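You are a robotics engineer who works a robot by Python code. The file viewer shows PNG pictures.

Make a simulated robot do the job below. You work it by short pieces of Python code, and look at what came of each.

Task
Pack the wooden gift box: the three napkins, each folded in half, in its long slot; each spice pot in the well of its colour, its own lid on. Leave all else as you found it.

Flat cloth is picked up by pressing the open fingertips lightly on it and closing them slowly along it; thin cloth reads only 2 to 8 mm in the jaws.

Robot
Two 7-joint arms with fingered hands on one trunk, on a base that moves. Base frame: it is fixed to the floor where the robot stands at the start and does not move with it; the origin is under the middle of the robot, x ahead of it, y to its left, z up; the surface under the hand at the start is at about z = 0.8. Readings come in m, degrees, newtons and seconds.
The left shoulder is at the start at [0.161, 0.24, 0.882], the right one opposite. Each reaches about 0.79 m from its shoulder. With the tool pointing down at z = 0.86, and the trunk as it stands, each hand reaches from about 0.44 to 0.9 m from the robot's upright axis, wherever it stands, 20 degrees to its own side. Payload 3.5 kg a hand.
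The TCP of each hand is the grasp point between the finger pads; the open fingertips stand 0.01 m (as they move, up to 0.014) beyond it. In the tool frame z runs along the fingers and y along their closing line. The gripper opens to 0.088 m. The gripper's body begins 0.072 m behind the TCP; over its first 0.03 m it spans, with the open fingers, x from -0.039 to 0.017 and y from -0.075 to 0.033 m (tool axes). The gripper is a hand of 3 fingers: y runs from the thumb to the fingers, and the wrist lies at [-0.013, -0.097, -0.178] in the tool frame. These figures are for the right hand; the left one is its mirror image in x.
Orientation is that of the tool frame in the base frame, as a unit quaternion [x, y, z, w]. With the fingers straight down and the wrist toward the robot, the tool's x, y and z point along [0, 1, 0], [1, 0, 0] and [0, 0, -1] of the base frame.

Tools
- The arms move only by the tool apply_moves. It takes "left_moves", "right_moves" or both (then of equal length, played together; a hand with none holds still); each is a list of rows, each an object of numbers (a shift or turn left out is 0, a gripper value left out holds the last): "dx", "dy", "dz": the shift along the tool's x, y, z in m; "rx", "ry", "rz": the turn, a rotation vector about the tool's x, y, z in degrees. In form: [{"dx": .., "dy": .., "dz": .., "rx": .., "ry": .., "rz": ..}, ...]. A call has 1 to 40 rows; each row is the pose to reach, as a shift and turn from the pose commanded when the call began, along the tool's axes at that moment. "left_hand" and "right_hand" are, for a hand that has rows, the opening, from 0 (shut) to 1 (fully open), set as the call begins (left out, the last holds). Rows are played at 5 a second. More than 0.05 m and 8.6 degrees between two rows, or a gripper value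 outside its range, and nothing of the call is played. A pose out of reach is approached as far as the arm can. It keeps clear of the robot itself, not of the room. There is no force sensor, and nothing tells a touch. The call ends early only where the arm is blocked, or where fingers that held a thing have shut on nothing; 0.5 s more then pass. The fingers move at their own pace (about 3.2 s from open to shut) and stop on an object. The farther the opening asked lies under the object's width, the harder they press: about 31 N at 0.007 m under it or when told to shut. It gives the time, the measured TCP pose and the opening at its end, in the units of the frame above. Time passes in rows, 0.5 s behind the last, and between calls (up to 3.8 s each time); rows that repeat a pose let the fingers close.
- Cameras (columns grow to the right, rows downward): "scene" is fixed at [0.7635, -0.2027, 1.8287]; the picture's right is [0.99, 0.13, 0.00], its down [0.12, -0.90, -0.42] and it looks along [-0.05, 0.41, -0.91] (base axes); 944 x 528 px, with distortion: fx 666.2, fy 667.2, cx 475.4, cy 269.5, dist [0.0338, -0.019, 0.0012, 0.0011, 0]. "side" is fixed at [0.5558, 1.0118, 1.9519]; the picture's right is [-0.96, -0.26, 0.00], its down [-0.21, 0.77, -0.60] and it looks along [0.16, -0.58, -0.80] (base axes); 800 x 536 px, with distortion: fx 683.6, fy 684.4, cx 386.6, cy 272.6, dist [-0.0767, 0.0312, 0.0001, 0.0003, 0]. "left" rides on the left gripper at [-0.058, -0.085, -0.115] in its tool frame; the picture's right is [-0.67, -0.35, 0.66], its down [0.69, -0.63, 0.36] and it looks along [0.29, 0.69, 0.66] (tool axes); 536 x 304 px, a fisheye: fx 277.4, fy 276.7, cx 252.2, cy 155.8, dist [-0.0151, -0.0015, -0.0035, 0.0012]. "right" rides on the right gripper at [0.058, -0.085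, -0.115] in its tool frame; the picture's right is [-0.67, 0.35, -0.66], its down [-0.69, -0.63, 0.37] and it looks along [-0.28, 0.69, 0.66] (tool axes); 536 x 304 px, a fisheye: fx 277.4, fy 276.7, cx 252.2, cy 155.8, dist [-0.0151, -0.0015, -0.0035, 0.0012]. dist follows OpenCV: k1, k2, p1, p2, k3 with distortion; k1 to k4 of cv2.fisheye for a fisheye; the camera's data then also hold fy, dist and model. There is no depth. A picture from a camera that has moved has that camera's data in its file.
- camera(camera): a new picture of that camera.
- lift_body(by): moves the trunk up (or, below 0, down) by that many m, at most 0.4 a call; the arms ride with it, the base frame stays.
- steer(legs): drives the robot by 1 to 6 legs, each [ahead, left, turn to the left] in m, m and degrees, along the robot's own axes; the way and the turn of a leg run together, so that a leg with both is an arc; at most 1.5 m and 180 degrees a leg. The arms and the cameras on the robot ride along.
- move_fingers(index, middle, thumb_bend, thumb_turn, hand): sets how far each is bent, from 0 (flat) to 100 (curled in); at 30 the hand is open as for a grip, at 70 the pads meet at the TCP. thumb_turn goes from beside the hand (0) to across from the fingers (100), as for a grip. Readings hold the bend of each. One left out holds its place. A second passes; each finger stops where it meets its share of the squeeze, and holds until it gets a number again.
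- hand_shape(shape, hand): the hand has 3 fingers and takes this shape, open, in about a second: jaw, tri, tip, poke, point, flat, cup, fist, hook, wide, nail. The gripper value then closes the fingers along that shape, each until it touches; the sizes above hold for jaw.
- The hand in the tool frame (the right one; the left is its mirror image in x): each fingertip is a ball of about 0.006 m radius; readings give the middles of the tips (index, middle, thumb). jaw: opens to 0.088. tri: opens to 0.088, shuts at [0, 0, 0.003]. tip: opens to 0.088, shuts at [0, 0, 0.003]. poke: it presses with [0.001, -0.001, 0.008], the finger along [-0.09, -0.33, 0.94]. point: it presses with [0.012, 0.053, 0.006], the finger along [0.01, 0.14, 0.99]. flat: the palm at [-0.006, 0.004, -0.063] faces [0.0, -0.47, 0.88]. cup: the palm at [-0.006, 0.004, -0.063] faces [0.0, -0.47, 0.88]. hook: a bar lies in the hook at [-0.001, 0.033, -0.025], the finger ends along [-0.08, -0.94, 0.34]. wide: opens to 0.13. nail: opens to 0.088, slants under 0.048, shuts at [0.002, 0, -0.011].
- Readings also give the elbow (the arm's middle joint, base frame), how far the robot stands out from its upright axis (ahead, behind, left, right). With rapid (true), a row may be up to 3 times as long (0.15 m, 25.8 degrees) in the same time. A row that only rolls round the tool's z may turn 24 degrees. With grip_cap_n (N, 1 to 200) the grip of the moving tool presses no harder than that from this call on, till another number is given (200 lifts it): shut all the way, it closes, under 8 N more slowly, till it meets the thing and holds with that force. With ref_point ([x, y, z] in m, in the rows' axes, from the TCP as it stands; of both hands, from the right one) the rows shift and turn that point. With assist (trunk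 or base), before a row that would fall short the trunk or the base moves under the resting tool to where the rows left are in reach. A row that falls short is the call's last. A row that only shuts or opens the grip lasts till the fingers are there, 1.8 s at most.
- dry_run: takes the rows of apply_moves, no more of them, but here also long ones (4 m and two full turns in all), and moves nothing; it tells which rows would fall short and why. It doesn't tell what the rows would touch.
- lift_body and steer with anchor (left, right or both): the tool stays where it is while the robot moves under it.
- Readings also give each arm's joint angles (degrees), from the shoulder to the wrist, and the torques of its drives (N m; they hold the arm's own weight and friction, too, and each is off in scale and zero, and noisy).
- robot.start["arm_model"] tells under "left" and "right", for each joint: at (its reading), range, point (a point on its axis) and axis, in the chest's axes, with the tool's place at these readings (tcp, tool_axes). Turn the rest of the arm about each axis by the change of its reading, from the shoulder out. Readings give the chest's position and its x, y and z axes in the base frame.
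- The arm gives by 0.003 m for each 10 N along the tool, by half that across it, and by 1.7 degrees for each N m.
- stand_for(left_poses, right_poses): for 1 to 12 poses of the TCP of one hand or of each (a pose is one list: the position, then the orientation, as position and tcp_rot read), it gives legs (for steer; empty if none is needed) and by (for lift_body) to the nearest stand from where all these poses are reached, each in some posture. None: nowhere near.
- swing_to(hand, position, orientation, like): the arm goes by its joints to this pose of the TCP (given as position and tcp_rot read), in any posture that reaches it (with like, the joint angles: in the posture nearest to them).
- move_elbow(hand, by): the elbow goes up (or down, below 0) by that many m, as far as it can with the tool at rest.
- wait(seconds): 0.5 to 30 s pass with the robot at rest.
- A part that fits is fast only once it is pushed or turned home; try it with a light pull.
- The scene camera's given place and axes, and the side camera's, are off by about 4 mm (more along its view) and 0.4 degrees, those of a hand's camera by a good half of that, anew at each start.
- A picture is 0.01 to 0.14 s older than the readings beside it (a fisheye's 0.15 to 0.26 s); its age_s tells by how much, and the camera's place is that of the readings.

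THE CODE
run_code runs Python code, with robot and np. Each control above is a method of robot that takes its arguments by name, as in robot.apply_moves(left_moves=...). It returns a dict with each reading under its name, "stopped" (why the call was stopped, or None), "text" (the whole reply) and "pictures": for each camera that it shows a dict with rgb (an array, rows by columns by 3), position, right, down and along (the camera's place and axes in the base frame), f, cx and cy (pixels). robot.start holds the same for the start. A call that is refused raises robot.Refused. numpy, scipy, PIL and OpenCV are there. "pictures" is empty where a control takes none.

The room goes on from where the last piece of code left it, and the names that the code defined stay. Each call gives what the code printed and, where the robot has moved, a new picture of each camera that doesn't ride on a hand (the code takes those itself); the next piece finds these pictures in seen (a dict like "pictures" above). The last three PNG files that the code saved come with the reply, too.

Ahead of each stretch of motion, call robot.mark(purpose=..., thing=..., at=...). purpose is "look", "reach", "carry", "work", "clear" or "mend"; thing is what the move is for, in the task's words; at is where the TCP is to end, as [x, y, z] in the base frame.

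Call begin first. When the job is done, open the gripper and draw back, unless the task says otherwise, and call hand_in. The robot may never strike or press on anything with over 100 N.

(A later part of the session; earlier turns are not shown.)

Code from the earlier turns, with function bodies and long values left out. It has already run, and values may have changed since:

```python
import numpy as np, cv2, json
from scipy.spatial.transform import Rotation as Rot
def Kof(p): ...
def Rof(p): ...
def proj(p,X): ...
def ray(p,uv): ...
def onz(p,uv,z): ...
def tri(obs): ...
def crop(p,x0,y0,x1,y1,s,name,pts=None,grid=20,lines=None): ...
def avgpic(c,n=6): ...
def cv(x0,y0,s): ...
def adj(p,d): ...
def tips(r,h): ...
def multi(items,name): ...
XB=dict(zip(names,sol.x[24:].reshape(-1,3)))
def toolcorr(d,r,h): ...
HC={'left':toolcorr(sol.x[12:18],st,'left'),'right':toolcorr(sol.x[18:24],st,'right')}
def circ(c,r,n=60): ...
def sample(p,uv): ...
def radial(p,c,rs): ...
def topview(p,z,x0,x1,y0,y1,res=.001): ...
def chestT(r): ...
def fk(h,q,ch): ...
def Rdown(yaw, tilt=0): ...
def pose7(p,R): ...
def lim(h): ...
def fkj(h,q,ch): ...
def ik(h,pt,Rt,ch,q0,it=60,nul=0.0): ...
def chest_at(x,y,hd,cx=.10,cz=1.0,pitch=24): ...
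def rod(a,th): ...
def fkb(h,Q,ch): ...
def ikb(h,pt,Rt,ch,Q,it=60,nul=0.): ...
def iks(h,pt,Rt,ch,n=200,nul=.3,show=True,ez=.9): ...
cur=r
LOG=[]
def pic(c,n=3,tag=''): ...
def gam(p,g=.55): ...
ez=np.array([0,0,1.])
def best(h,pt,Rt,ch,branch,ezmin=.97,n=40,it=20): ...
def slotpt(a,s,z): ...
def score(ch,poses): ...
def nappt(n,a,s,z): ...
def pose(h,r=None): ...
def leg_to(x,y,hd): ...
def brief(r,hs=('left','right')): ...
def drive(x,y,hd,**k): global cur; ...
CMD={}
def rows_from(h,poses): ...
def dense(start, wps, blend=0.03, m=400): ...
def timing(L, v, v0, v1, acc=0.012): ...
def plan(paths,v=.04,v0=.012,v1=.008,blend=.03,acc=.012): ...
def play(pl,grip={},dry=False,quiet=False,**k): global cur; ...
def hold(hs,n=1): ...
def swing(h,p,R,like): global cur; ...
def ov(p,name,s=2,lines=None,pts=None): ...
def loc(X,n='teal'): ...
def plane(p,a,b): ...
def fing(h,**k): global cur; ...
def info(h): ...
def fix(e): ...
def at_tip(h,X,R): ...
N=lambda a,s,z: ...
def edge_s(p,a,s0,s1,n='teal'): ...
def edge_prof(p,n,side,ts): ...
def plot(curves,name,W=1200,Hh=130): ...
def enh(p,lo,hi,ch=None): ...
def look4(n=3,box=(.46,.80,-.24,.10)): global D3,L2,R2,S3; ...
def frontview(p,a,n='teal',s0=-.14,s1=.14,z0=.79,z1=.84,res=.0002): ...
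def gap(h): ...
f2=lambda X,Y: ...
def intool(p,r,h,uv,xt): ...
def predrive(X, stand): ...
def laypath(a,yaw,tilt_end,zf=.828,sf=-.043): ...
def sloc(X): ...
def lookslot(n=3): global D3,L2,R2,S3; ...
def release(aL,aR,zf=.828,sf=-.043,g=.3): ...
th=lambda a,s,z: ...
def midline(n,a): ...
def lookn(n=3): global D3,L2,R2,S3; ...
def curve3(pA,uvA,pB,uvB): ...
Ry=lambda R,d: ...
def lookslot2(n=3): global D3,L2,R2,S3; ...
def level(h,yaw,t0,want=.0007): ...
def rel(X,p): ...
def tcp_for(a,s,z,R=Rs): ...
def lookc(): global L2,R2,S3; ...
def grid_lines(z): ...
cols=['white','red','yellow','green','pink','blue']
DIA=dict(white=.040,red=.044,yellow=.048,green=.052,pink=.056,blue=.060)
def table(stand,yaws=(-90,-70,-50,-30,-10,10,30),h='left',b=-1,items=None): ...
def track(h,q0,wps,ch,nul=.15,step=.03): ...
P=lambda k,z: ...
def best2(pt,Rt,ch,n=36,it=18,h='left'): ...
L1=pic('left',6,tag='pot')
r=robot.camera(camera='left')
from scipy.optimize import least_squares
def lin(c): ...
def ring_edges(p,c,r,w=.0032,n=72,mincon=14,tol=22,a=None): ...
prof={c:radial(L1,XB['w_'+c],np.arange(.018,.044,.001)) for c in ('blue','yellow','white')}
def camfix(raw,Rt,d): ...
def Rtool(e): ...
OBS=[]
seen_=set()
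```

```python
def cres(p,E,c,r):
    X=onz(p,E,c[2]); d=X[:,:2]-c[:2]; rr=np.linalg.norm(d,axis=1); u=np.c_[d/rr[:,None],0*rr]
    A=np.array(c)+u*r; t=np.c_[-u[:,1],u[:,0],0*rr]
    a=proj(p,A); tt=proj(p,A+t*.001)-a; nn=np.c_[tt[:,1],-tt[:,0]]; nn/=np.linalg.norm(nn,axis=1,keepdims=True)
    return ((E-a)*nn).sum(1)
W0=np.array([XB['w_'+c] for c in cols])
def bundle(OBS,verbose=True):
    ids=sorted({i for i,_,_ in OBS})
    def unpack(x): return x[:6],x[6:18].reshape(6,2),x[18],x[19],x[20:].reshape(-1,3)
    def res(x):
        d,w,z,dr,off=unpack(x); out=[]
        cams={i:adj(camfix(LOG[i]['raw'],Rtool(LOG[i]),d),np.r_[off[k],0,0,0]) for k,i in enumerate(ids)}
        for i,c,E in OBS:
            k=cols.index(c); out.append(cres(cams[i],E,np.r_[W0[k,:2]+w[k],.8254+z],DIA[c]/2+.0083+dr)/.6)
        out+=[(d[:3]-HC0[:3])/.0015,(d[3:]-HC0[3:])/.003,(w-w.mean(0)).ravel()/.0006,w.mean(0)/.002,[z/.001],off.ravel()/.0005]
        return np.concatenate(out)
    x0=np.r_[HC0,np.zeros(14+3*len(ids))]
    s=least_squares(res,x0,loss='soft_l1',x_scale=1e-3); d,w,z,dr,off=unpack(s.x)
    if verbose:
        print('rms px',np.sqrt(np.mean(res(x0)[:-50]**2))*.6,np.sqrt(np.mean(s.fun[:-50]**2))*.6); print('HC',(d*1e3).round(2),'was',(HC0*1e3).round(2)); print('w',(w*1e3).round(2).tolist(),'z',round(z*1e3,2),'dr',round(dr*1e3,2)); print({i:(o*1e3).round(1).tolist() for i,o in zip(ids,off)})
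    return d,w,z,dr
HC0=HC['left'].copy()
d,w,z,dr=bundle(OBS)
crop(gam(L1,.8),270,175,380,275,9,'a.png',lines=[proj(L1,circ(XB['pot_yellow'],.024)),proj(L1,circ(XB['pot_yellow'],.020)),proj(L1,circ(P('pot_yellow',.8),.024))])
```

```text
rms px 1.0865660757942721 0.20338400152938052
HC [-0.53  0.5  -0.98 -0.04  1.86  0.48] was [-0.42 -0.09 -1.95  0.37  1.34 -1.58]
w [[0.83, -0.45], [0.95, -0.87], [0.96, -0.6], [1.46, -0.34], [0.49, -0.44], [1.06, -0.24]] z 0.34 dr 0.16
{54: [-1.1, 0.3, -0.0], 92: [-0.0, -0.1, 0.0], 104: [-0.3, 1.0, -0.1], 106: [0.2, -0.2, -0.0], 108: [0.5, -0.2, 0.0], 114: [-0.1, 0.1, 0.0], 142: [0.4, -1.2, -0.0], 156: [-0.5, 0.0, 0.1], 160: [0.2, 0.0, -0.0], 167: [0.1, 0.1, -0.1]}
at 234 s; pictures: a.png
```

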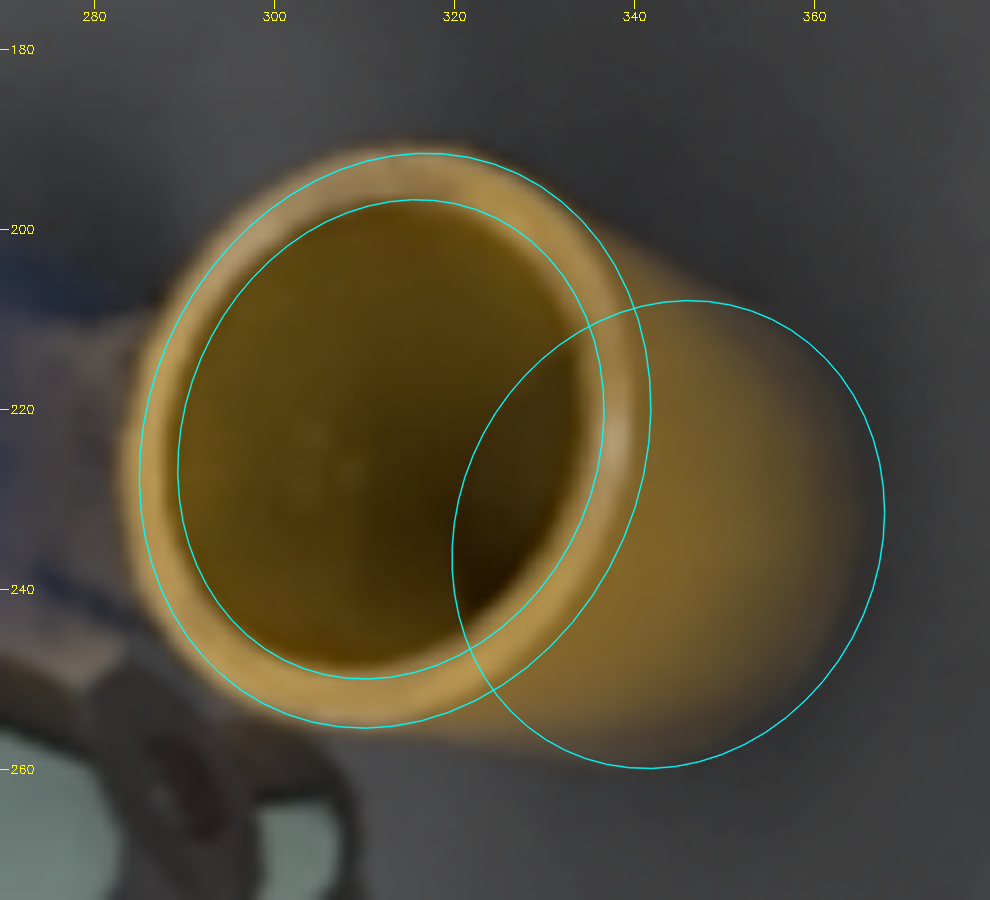

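```python
HC['left']=d.copy()
WELL={c:np.r_[W0[k,:2]+w[k],.8254+z] for k,c in enumerate(cols)}; RING=.0083+dr
HGT={c:.034+DIA[c]/2 for c in cols}
L1=fix(LOG[-1])
def grad_edges(p,c,r,w=.0025,n=72,sign=0,a=None,minc=10,Rm=np.eye(3)):
    a=np.linspace(0,2*np.pi,n,endpoint=False) if a is None else a; n=len(a)
    rs=r+np.linspace(-w,w,41)
    X=np.array(c)+np.stack([rs[:,None]*np.cos(a),rs[:,None]*np.sin(a),0*rs[:,None]*a],-1)@Rm.T
    uv=proj(p,X.reshape(-1,3)).reshape(len(rs),n,2); H,W=p['rgb'].shape[:2]
    ins=((uv[...,0]>2)&(uv[...,0]<W-3)&(uv[...,1]>2)&(uv[...,1]<H-3)).all(0)
    from scipy.ndimage import gaussian_filter1d
    C=gaussian_filter1d(sample(p,uv),3,axis=0,mode='nearest'); G=np.gradient(C,axis=0)
    g=np.linalg.norm(G,axis=2) if sign==0 else sign*G.sum(2)/1.73
    out=[];aa=[]
    for j in np.where(ins)[0]:
        k=np.argmax(g[:,j])
        if k<4 or k>36 or g[k,j]*15<minc: continue
        y=g[k-3:k+4,j]; pf=np.polyfit(np.arange(-3,4),y,2); t=k+np.clip(-pf[1]/(2*pf[0]),-2,2) if pf[0]<0 else k
        out.append([np.interp(t,range(41),uv[:,j,0]),np.interp(t,range(41),uv[:,j,1])]); aa.append(a[j])
    return np.array(out).reshape(-1,2),np.array(aa)
def fitcirc(p,c,r,sign=0,free_r=True,ws=(.004,.002,.0015),a=None,show=None,minc=10):
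    c=np.array(c,float)
    for w_ in ws:
        E,aa=grad_edges(p,c,r,w_,sign=sign,a=a,minc=minc)
        f=lambda x: np.r_[cres(p,E,c+[x[0],x[1],0],r+x[2])/.3,x[2]/(.002 if free_r else .00002)]
        s=least_squares(f,np.zeros(3),loss='cauchy',x_scale=1e-3); c[:2]+=s.x[:2]; r+=s.x[2]
    e=np.abs(s.fun[:-1]*.3)
    return c,r,int((e<.5).sum()),round(float(np.median(e)),2),E[e<.5]
c0=P('pot_yellow',.8+HGT['yellow'])
ci,ri,n_,e_,E=fitcirc(L1,c0,.020,sign=1); print('inner',ci.round(4),round(ri,4),n_,e_)
co,ro,n_,e_,E2=fitcirc(L1,ci,.024,sign=-1,ws=(.002,.0015)); print('outer',co.round(4),round(ro,4),n_,e_)
crop(gam(L1,.8),270,175,380,275,9,'a.png',pts=np.r_[E,E2],lines=[proj(L1,circ(np.r_[ci[:2],.802],.024))])
```

```text
inner [1.0467 0.2576 0.858 ] 0.0197 65 0.14
outer [1.0467 0.2577 0.858 ] 0.024 65 0.14
at 234 s; pictures: a.png
```

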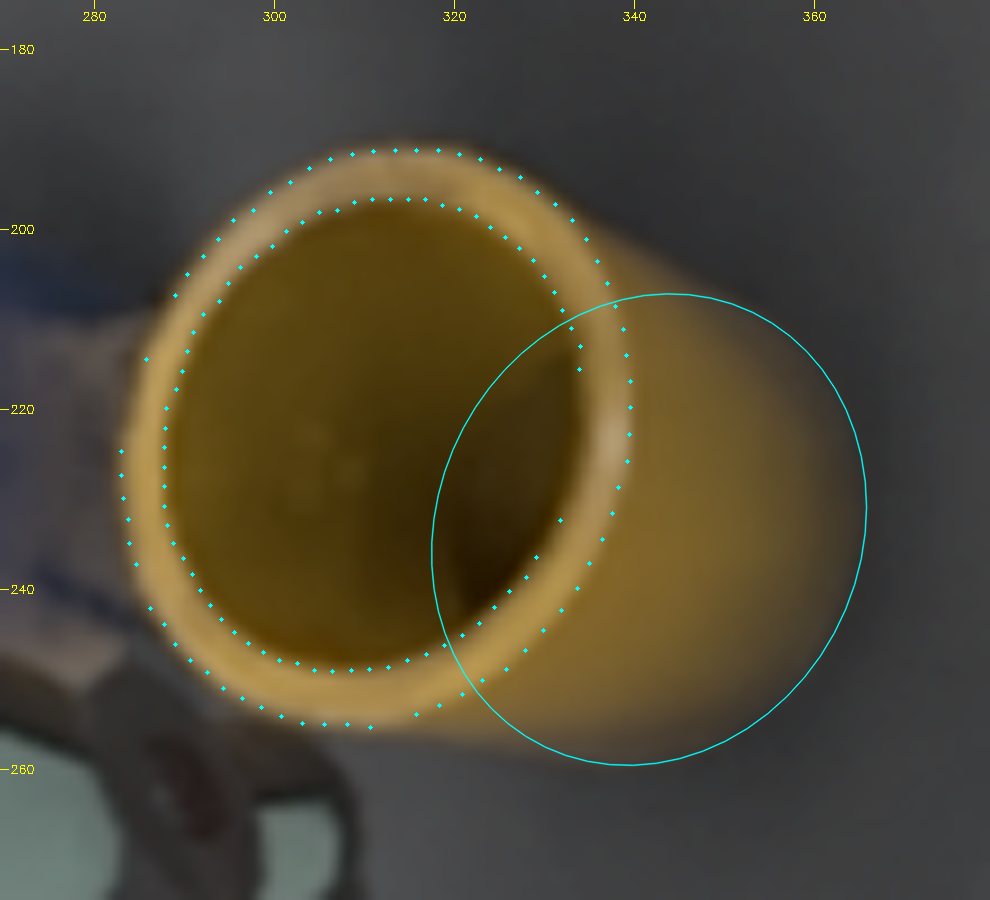

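```python
CMD.clear()
POT={'yellow':np.r_[ci[:2],.8+HGT['yellow']]}
print(((tips(cur,'left')-pose('left')[0])@pose('left')[1]).round(4))
Rg=Rdown(-55)
g=POT['yellow']-Rg@[.001,0,0]+[0,0,-.009]
pl=plan({'left':[(g+[0,0,.035],Rg),(g,Rg)]},v=.02,v0=.008,v1=.004,acc=.008,blend=.015)
play(pl); print(g)
```

```text
[[-0.0047  0.0376  0.0034]
 [ 0.009   0.039   0.0031]
 [ 0.0001 -0.0394  0.0022]]
t 235.3 stopped None base [0.313, 0.072, -20.0] chest [0.3708, 0.0489, 1.0289]
  left [1.0459 0.2571 0.8492] yaw -54.7 z [-0.006 -0.002 -1.   ] open 0.0634 bend [41.0, 40.0, 42.0, 99.0] q [59.5, 78.1, -30.1, 74.0, 121.3, -76.7, -8.8] elb [0.732, 0.449, 0.997]
[1.04588775 0.25705736 0.849     ]
at 235 s; pictures: scene, side
```

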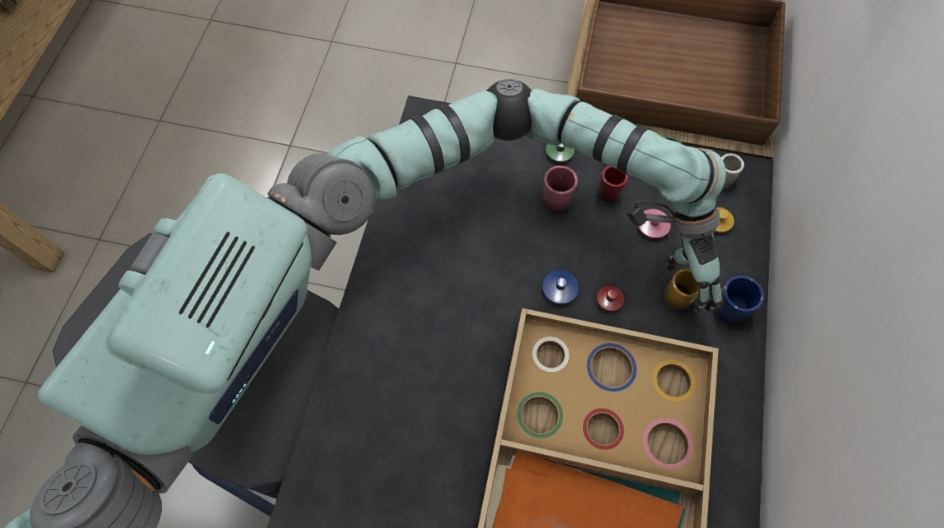

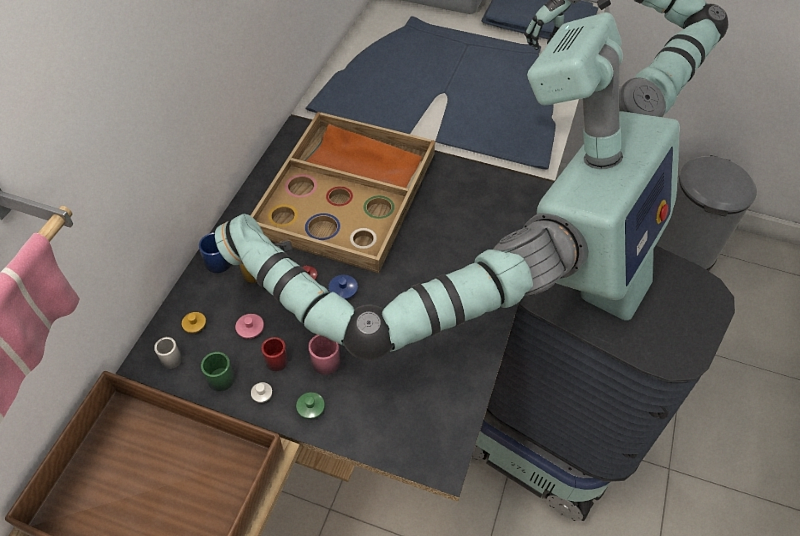

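```python
def potfit(p,c,c0,show=None):
    ci,ri,n1,e1,E=fitcirc(p,c0,DIA[c]/2-.0042,sign=1)
    co,ro,n2,e2,E2=fitcirc(p,ci,DIA[c]/2,sign=-1,ws=(.002,.0015))
    print(' ',c,'inner',ci.round(4),round(ri,4),n1,e1,'outer',co.round(4),round(ro,4),n2,e2)
    return ci,np.r_[E,E2]
La=pic('left',4,tag='pot'); ca,Ea=potfit(La,'yellow',POT['yellow'])
play(hold(['left'],1),grip={'left':0},grip_cap_n=12)
Lb=pic('left',4,tag='pot'); cb,Eb=potfit(Lb,'yellow',POT['yellow'])
print(((tips(cur,'left')-pose('left')[0])@pose('left')[1]).round(4))
multi([(gam(La,.8),200,120,380,290,5,dict(pts=Ea,lines=[proj(La,circ(np.r_[ca[:2],.802],.024))])),(gam(Lb,.8),200,120,380,290,5,dict(pts=Eb,lines=[proj(Lb,circ(np.r_[cb[:2],.802],.024))]))],'a.png')
```

```text
yellow inner [1.0469 0.2584 0.858 ] 0.0197 45 0.17 outer [1.0468 0.2583 0.858 ] 0.0239 40 0.16
t 237.0 stopped None base [0.3129, 0.072, -20.0] chest [0.3707, 0.0489, 1.0289]
  left [1.0458 0.2571 0.8495] yaw -54.7 z [-0.006 -0.002 -1.   ] open 0.0399 bend [52.0, 52.0, 51.0, 100.0] q [59.5, 78.2, -30.1, 74.1, 121.3, -76.7, -8.8] elb [0.732, 0.449, 0.997]
  yellow inner [1.0473 0.2577 0.858 ] 0.0198 40 0.15 outer [1.0471 0.2574 0.858 ] 0.0238 37 0.22
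[[-0.0053  0.0254  0.0036]
 [ 0.0093  0.0261  0.0035]
 [ 0.001  -0.0287  0.003 ]]
at 237 s; pictures: scene, side, a.png
```

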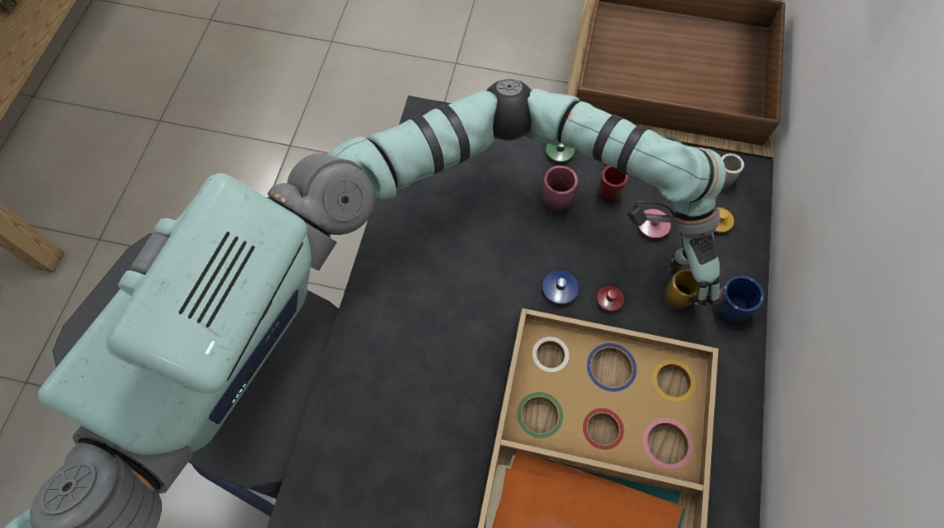

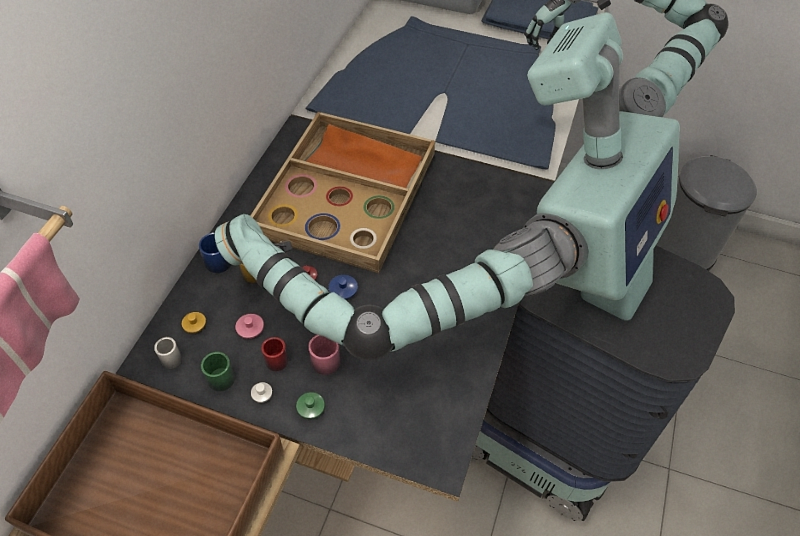

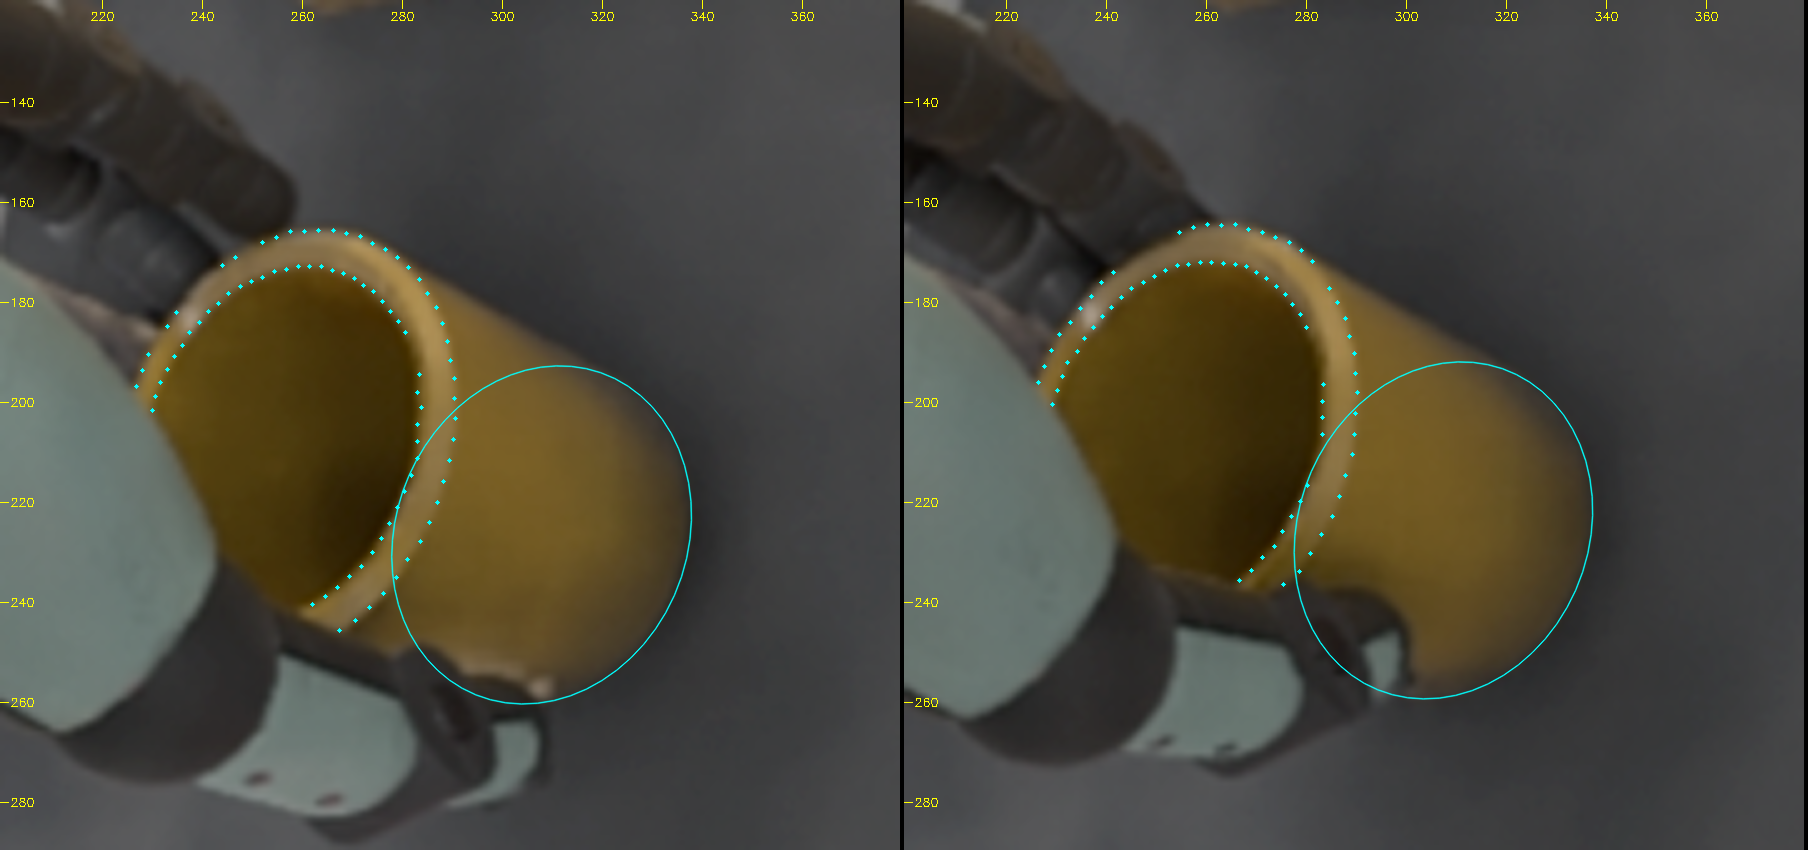

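```python
def sync(h='left',tol=.0012):
    p,R=pose(h)
    if h in CMD and np.linalg.norm(CMD[h][0]-p)>tol: print('  resync',((p-CMD[h][0])*1e3).round(1)); CMD[h]=(p,CMD[h][1])
def safe_play(pl,**k):
    r=robot.dry_run(**{h+'_moves':rows_from(h,ps) for h,ps in pl.items()})
    if 'every row' not in r['text']: print('NOT PLAYED',r['text']); raise RuntimeError('reach')
    return play(pl,**k)
H={}
def note_hold(c,rim):
    p,R=pose('left'); H.update(c=c,rim=R.T@(rim-p),up=R.T@ez,Rc=CMD['left'][1].copy())
def carry_pot(c,yaw2,hov=.010,via=None,zc=.866):
    p0,R0=CMD['left']; R1=Rot.from_euler('z',yaw2-np.degrees(np.arctan2(R0[1,1],R0[0,1])),degrees=True).as_matrix()@R0
    Rm=R1@R0.T@pose('left')[1]
    tcp=lambda zb: np.r_[WELL[c][:2],zb+HGT[c]]-Rm@H['rim']
    robot.mark(purpose='carry',thing=c+' spice pot',at=tcp(.807).tolist())
    top=tcp(zc)
    w=[(np.r_[p0[:2],top[2]+.004],R0,.03)]+(via or [])+[(top,R1,.018),(tcp(WELL[c][2]+hov),R1)]
    safe_play(plan({'left':w},v=.035,v0=.005,v1=.004,acc=.01))
def hover_check(c,show=True):
    global Lh
    Lh=pic('left',6,tag='hover'); p,R=pose('left'); rim=p+R@H['rim']
    ci,E=potfit(Lh,c,rim)
    E2=ring_edges(Lh,WELL[c],DIA[c]/2+RING)
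    if len(E2)>=12:
        s=least_squares(lambda x:np.r_[cres(Lh,E2,WELL[c]+[x[0],x[1],0],DIA[c]/2+RING)/.3,x/.002],np.zeros(2),loss='cauchy',x_scale=1e-3); wc=WELL[c]+[*s.x,0]
    else: wc=WELL[c].copy()
    print('  rim vs expected',((ci-rim)*1e3).round(2),'well vs model',((wc-WELL[c])*1e3).round(2),len(E2),'pot-well',((ci-wc)[:2]*1e3).round(2),'tilt',np.degrees((R@H['up'])[:2]).round(2))
    if show:
        bot=ci-(R@H['up'])*(HGT[c]-.002)
        crop(gam(Lh,.8),200,120,400,300,5,'a.png',pts=np.r_[E,E2],lines=[proj(Lh,circ(bot,DIA[c]/2)),proj(Lh,circ(wc,DIA[c]/2+.0015))])
    return ci,wc
note_hold('yellow',cb); print(H)
carry_pot('yellow',-55)
ci,wc=hover_check('yellow')
ov(gam(Lh,.8),'b.png',lines=[proj(Lh,circ(WELL[c],DIA[c]/2+RING)) for c in cols])
```

```text
{'c': 'yellow', 'rim': array([ 0.0015529 ,  0.00040196, -0.00850976]), 'up': array([-0.00571785, -0.00181795, -0.999982  ]), 'Rc': array([[ 0.81915204,  0.57357644,  0.        ],
       [ 0.57357644, -0.81915204,  0.        ],
       [ 0.        ,  0.        , -1.        ]])}
t 239.8 stopped None base [0.313, 0.072, -20.0] chest [0.3715, 0.0483, 1.0278]
  left [1.0332 0.1052 0.8851] yaw -54.7 z [-0.004  0.001 -1.   ] open 0.0399 bend [53.0, 53.0, 51.0, 100.0] q [77.0, 67.3, -40.9, 81.1, 108.6, -79.1, 15.6] elb [0.777, 0.382, 1.003]
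  yellow inner [1.0344 0.1068 0.8936] 0.0198 42 0.15 outer [1.0345 0.1068 0.8936] 0.024 26 0.29
  rim vs expected [-0.37  1.08  0.  ] well vs model [-0.12  0.14  0.  ] 44 pot-well [-0.06  0.2 ] tilt [-0.07 -0.14]
at 240 s; pictures: scene, side, a.png, b.png
```

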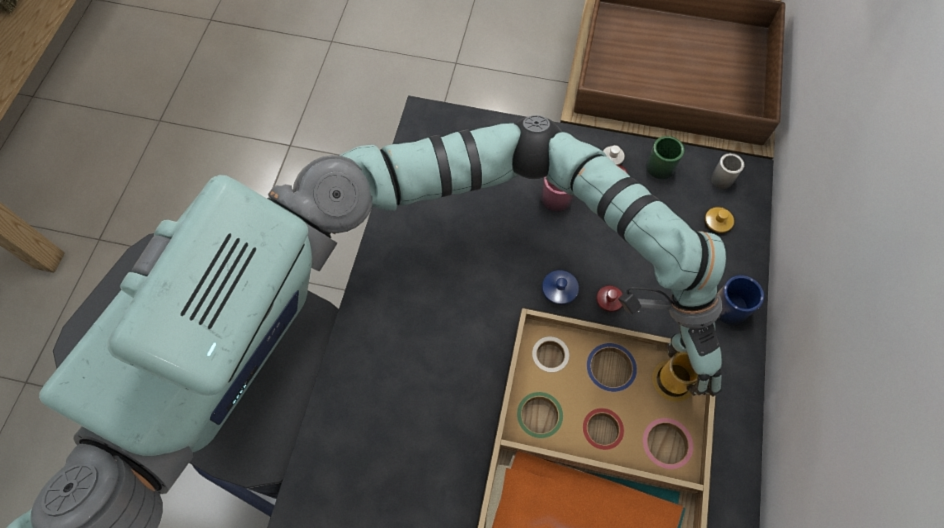

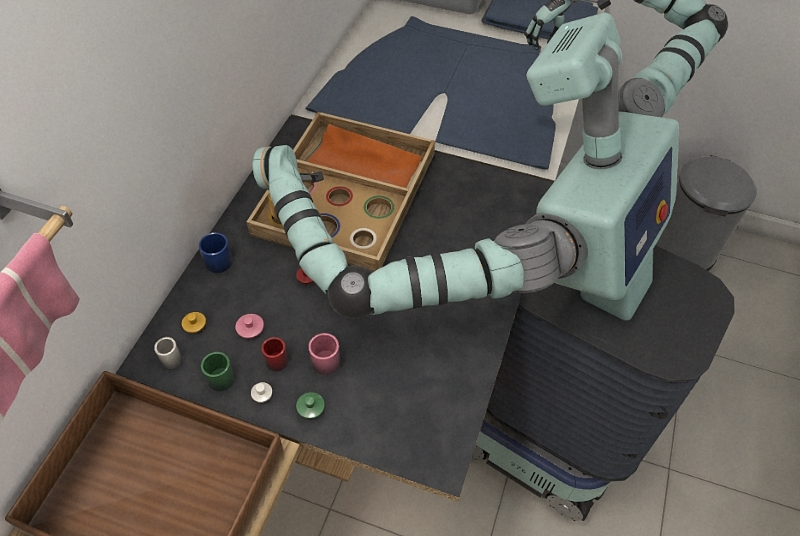

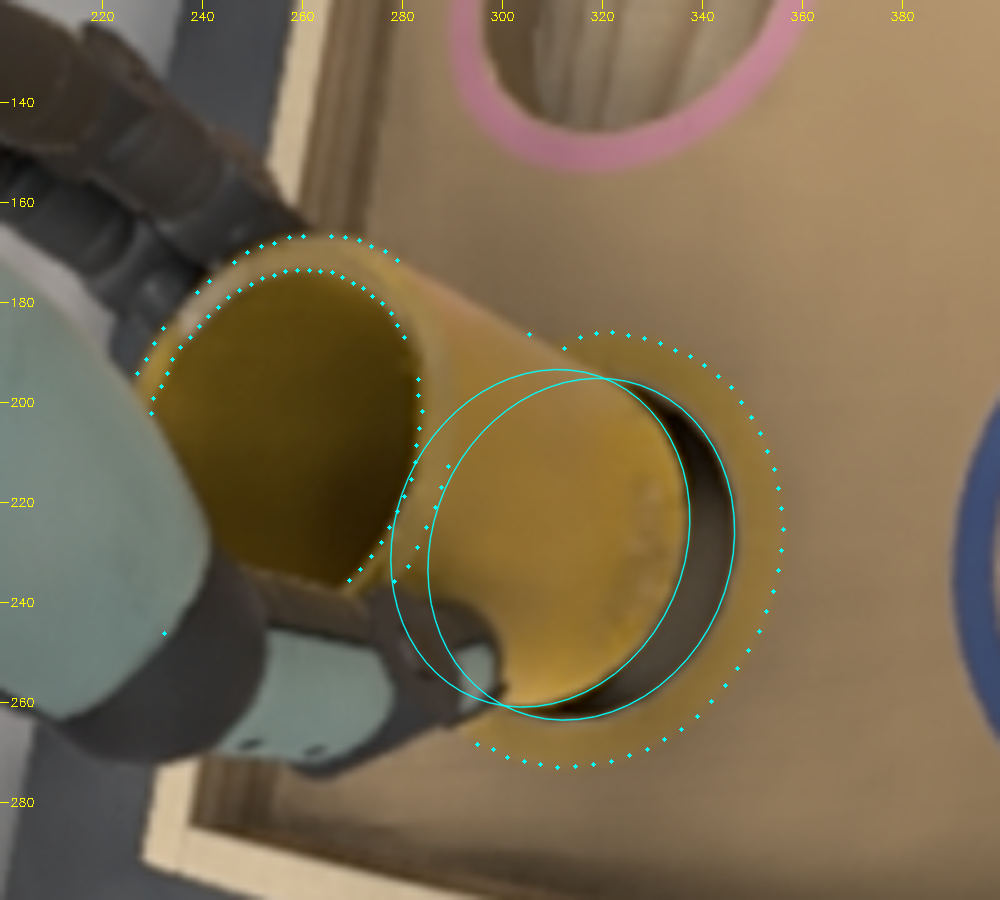

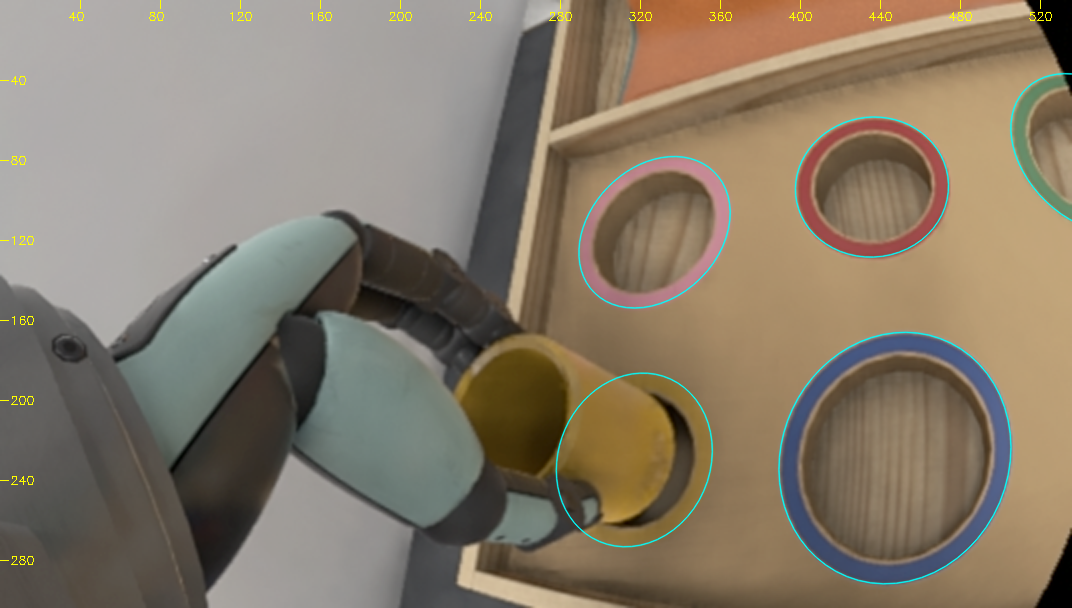

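```python
ls=[]
for c in ('blue','red','pink'):
    ch_,rh,n_,e_,E=fitcirc(Lh,WELL[c],DIA[c]/2+.0013,sign=1,ws=(.0012,.001))
    dv=WELL[c]-Lh['position']; a0=np.arctan2(dv[1],dv[0]); a=a0+np.linspace(-.9,.9,25)
    sc=[]
    for z_ in np.arange(.800,.816,.0005):
        Xi=np.r_[WELL[c][:2],z_]+np.c_[np.cos(a),np.sin(a),0*a]*(DIA[c]/2+.0015)
        sc.append(np.median(sample(Lh,proj(Lh,Xi)[None]).sum(2)))
    sc=np.array(sc); gsc=-np.gradient(sc); zf=np.arange(.800,.816,.0005)[np.argmax(gsc)]
    print(c,((ch_-WELL[c])*1e3).round(2),round(rh-DIA[c]/2,4),n_,e_,'floor',round(zf,4),sc.round().tolist())
    ls+=[proj(Lh,circ(np.r_[WELL[c][:2],zf],DIA[c]/2+.0015))]
crop(gam(Lh,.8),280,50,520,300,4,'a.png',lines=ls)
```

```text
blue [-0.42  0.45  0.  ] 0.001 71 0.11 floor 0.805 [195.0, 195.0, 195.0, 194.0, 193.0, 190.0, 188.0, 186.0, 182.0, 178.0, 173.0, 168.0, 164.0, 161.0, 158.0, 157.0, 157.0, 153.0, 153.0, 153.0, 154.0, 154.0, 156.0, 156.0, 157.0, 158.0, 160.0, 160.0, 160.0, 161.0, 162.0, 162.0]
red [-0.35  1.2   0.  ] 0.0011 71 0.1 floor 0.806 [239.0, 235.0, 234.0, 233.0, 232.0, 232.0, 231.0, 229.0, 224.0, 223.0, 218.0, 207.0, 198.0, 184.0, 175.0, 169.0, 163.0, 162.0, 163.0, 163.0, 164.0, 165.0, 166.0, 167.0, 168.0, 169.0, 169.0, 169.0, 171.0, 172.0, 172.0, 173.0]
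pink [-0.5   0.89  0.  ] 0.0013 70 0.2 floor 0.8065 [254.0, 252.0, 250.0, 250.0, 248.0, 247.0, 244.0, 241.0, 236.0, 232.0, 226.0, 223.0, 215.0, 206.0, 197.0, 188.0, 179.0, 175.0, 174.0, 174.0, 176.0, 178.0, 179.0, 181.0, 181.0, 182.0, 182.0, 183.0, 185.0, 188.0, 189.0, 191.0]
at 240 s; pictures: a.png
```

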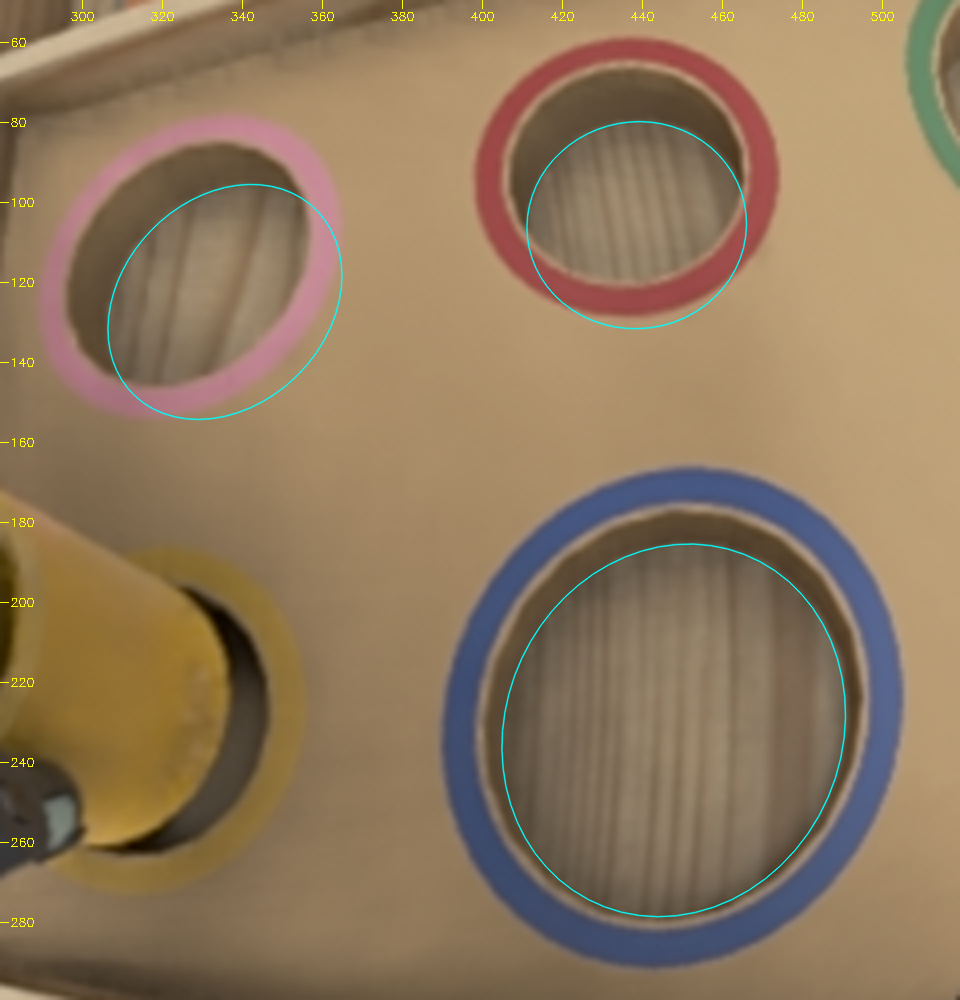

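```python
FLOOR=.806
def insert(c,ci,wc,zb=FLOOR):
    p0,R0=CMD['left']; d=np.r_[(wc-ci)[:2],0]; zb0=ci[2]-HGT[c]
    zs=[zb0-.002,WELL[c][2]+.003,WELL[c][2]-.001,WELL[c][2]-.006,zb+.007,zb+.002,zb]
    t0=np.array(cur['left_joint torques'])
    play({'left':[(p0+d+[0,0,z_-zb0],R0) for z_ in zs]})
    global Li
    Li=pic('left',4,tag='in'); p,R=pose('left'); rim=p+R@H['rim']
    cj,E=potfit(Li,c,rim)
    print('  lag',((p-CMD['left'][0])*1e3).round(1),'rim-well',((cj-wc)[:2]*1e3).round(2),'rim z',round(rim[2],4),'exp',round(zb+HGT[c],4),'dtq',(np.array(cur['left_joint torques'])-t0).round(1))
    crop(gam(Li,.8),200,120,400,300,4,'a.png',pts=E,lines=[proj(Li,circ(wc,DIA[c]/2+RING))])
    return cj
cj=insert('yellow',ci,wc)
```

```text
t 241.6 stopped None base [0.313, 0.072, -20.0] chest [0.3711, 0.0484, 1.0279]
  left [1.0332 0.1049 0.8571] yaw -54.7 z [-0.004  0.001 -1.   ] open 0.0399 bend [53.0, 53.0, 51.0, 100.0] q [73.9, 66.2, -40.9, 81.2, 105.9, -75.7, 13.9] elb [0.775, 0.383, 0.989]
  yellow inner [1.0345 0.1065 0.8656] 0.0198 39 0.13 outer [1.0347 0.1067 0.8656] 0.0243 31 0.23
  lag [ 0.1 -0.8  1.5] rim-well [ 0.06 -0.17] rim z 0.8656 exp 0.864 dtq [-0.4 -1.1 -0.8 -0.4  0.  -0.3  0. ]
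at 242 s; pictures: scene, side, a.png
```

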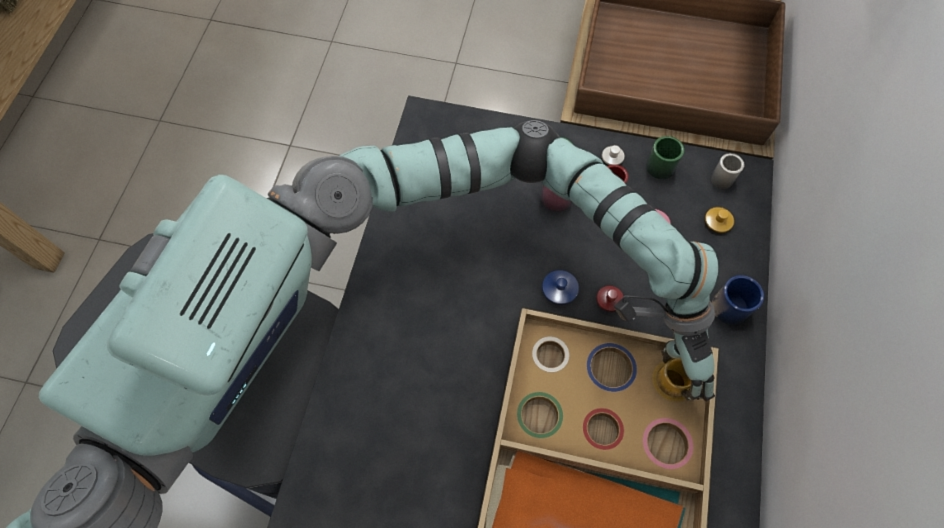

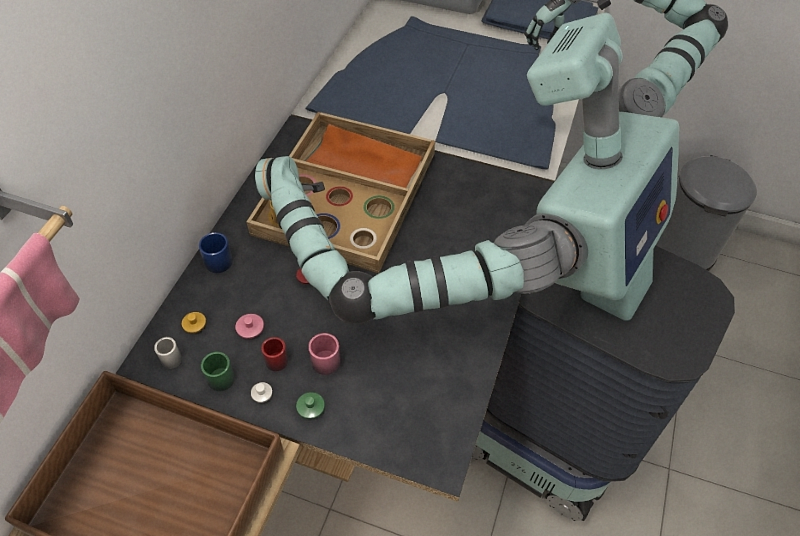

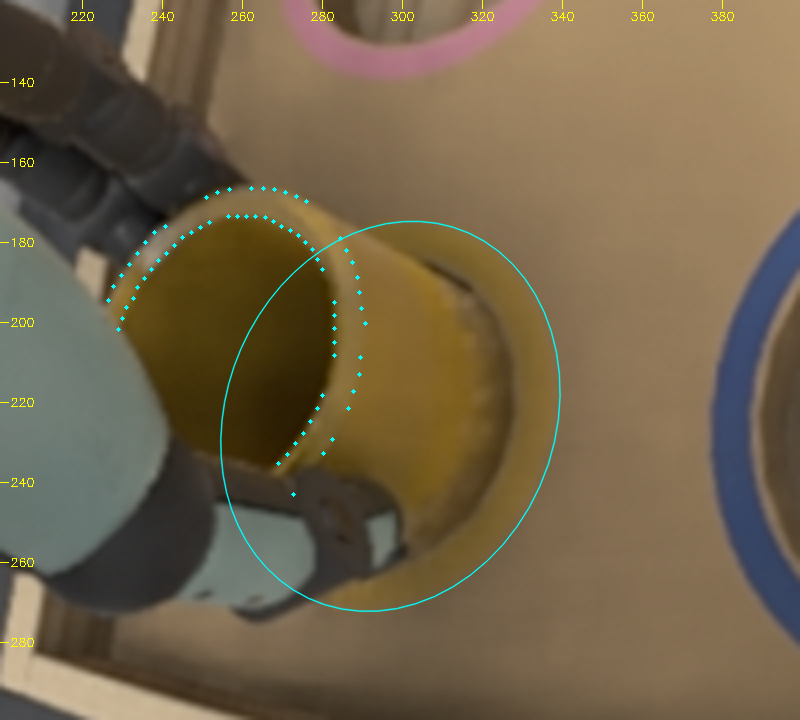

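```python
SEAT={'yellow':cj.copy()}
FLOOR=.8068
cb0=P('pot_blue',.864)+[.0011,-.0007,0]
dv=L1['position']-cb0; a0=np.arctan2(dv[1],dv[0])
cB,rB,n_,e_,E=fitcirc(L1,cb0,.0258,sign=1,free_r=False,ws=(.003,.002)); print(cB.round(4),n_,e_)
print('wall',onz(L1,[(274,5),(262,60),(249,135),(220,295)],.8).round(4))
S3=pic('scene',4); print('wrist edge',onz(S3,[(722,270)],1.04).round(3),onz(S3,[(716,315)],.97).round(3),onz(S3,[(712,355)],.92).round(3),onz(S3,[(715,385)],.875).round(3),pose('left')[0])
crop(gam(L1,.7),200,160,310,290,6,'a.png',pts=E,lines=[proj(L1,circ(cB,.03))])
```

```text
[1.1305 0.2484 0.864 ] 27 0.17
wall [[ 1.1527 -0.1579  0.8   ]
 [ 1.1686 -0.0134  0.8   ]
 [ 1.1777  0.1208  0.8   ]
 [ 1.196   0.3297  0.8   ]]
wrist edge [[1.037 0.195 1.04 ]] [[1.052 0.161 0.97 ]] [[1.062 0.121 0.92 ]] [[1.08  0.093 0.875]] [1.0332 0.1049 0.8571]
at 242 s; pictures: a.png
```

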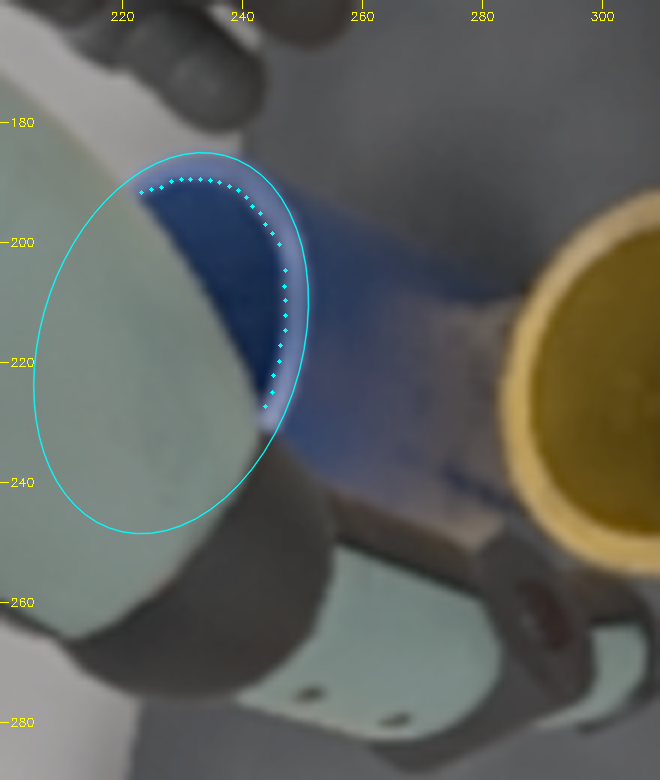

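```python
POT['blue']=cB.copy()
def grasp_pose(c,R):
    return POT[c]+[0,0,-.0125]-R@[.001,0,.0035]
def to_pot(c,R1,zc=.905,nh=2,via=None,clear=.014):
    p0,R0=CMD['left']; g=grasp_pose(c,R1)
    robot.mark(purpose='reach',thing=c+' spice pot',at=g.tolist())
    w=[(np.r_[p0[:2],zc+.005],R0,.022)]+(via or [])+[(np.r_[g[:2],zc+.005],R1,.022),(g,R1)]
    pl=plan({'left':w},v=.04,v0=.006,v1=.004,acc=.012)
    pl['left']=[(p0,R0)]*nh+pl['left']
    safe_play(pl,grip={'left':(max(DIA[c],DIA[H['c']])+clear)/.088})
    print('  off',((pose('left')[0]-g)*1e3).round(1))
    global La
    La=pic('left',4,tag='pot'); ca,Ea=potfit(La,c,POT[c]); p,R=pose('left')
    print('  pot in tool',((R.T@(ca-[0,0,.0125]-p))*1e3).round(1))
    crop(gam(La,.8),180,100,400,300,4,'a.png',pts=Ea,lines=[proj(La,circ(np.r_[ca[:2],.802],DIA[c]/2))])
    return ca
Rb=Ry(Rdown(-67),10)
ca=to_pot('blue',Rb)
```

```text
t 245.9 stopped None base [0.313, 0.072, -20.0] chest [0.3715, 0.0486, 1.0279]
  left [1.13   0.2477 0.8548] yaw -66.9 z [ 0.151  0.065 -0.986] open 0.0742 bend [37.0, 36.0, 36.0, 98.0] q [79.1, 61.0, -30.9, 39.3, 115.8, -86.7, -36.7] elb [0.789, 0.354, 0.998]
  off [ 1. -0.  0.]
  blue inner [1.1312 0.2479 0.864 ] 0.0255 37 0.19 outer [1.1315 0.2478 0.864 ] 0.0299 27 0.2
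  pot in tool [0.6 0.3 3.4]
at 246 s; pictures: scene, side, a.png
```

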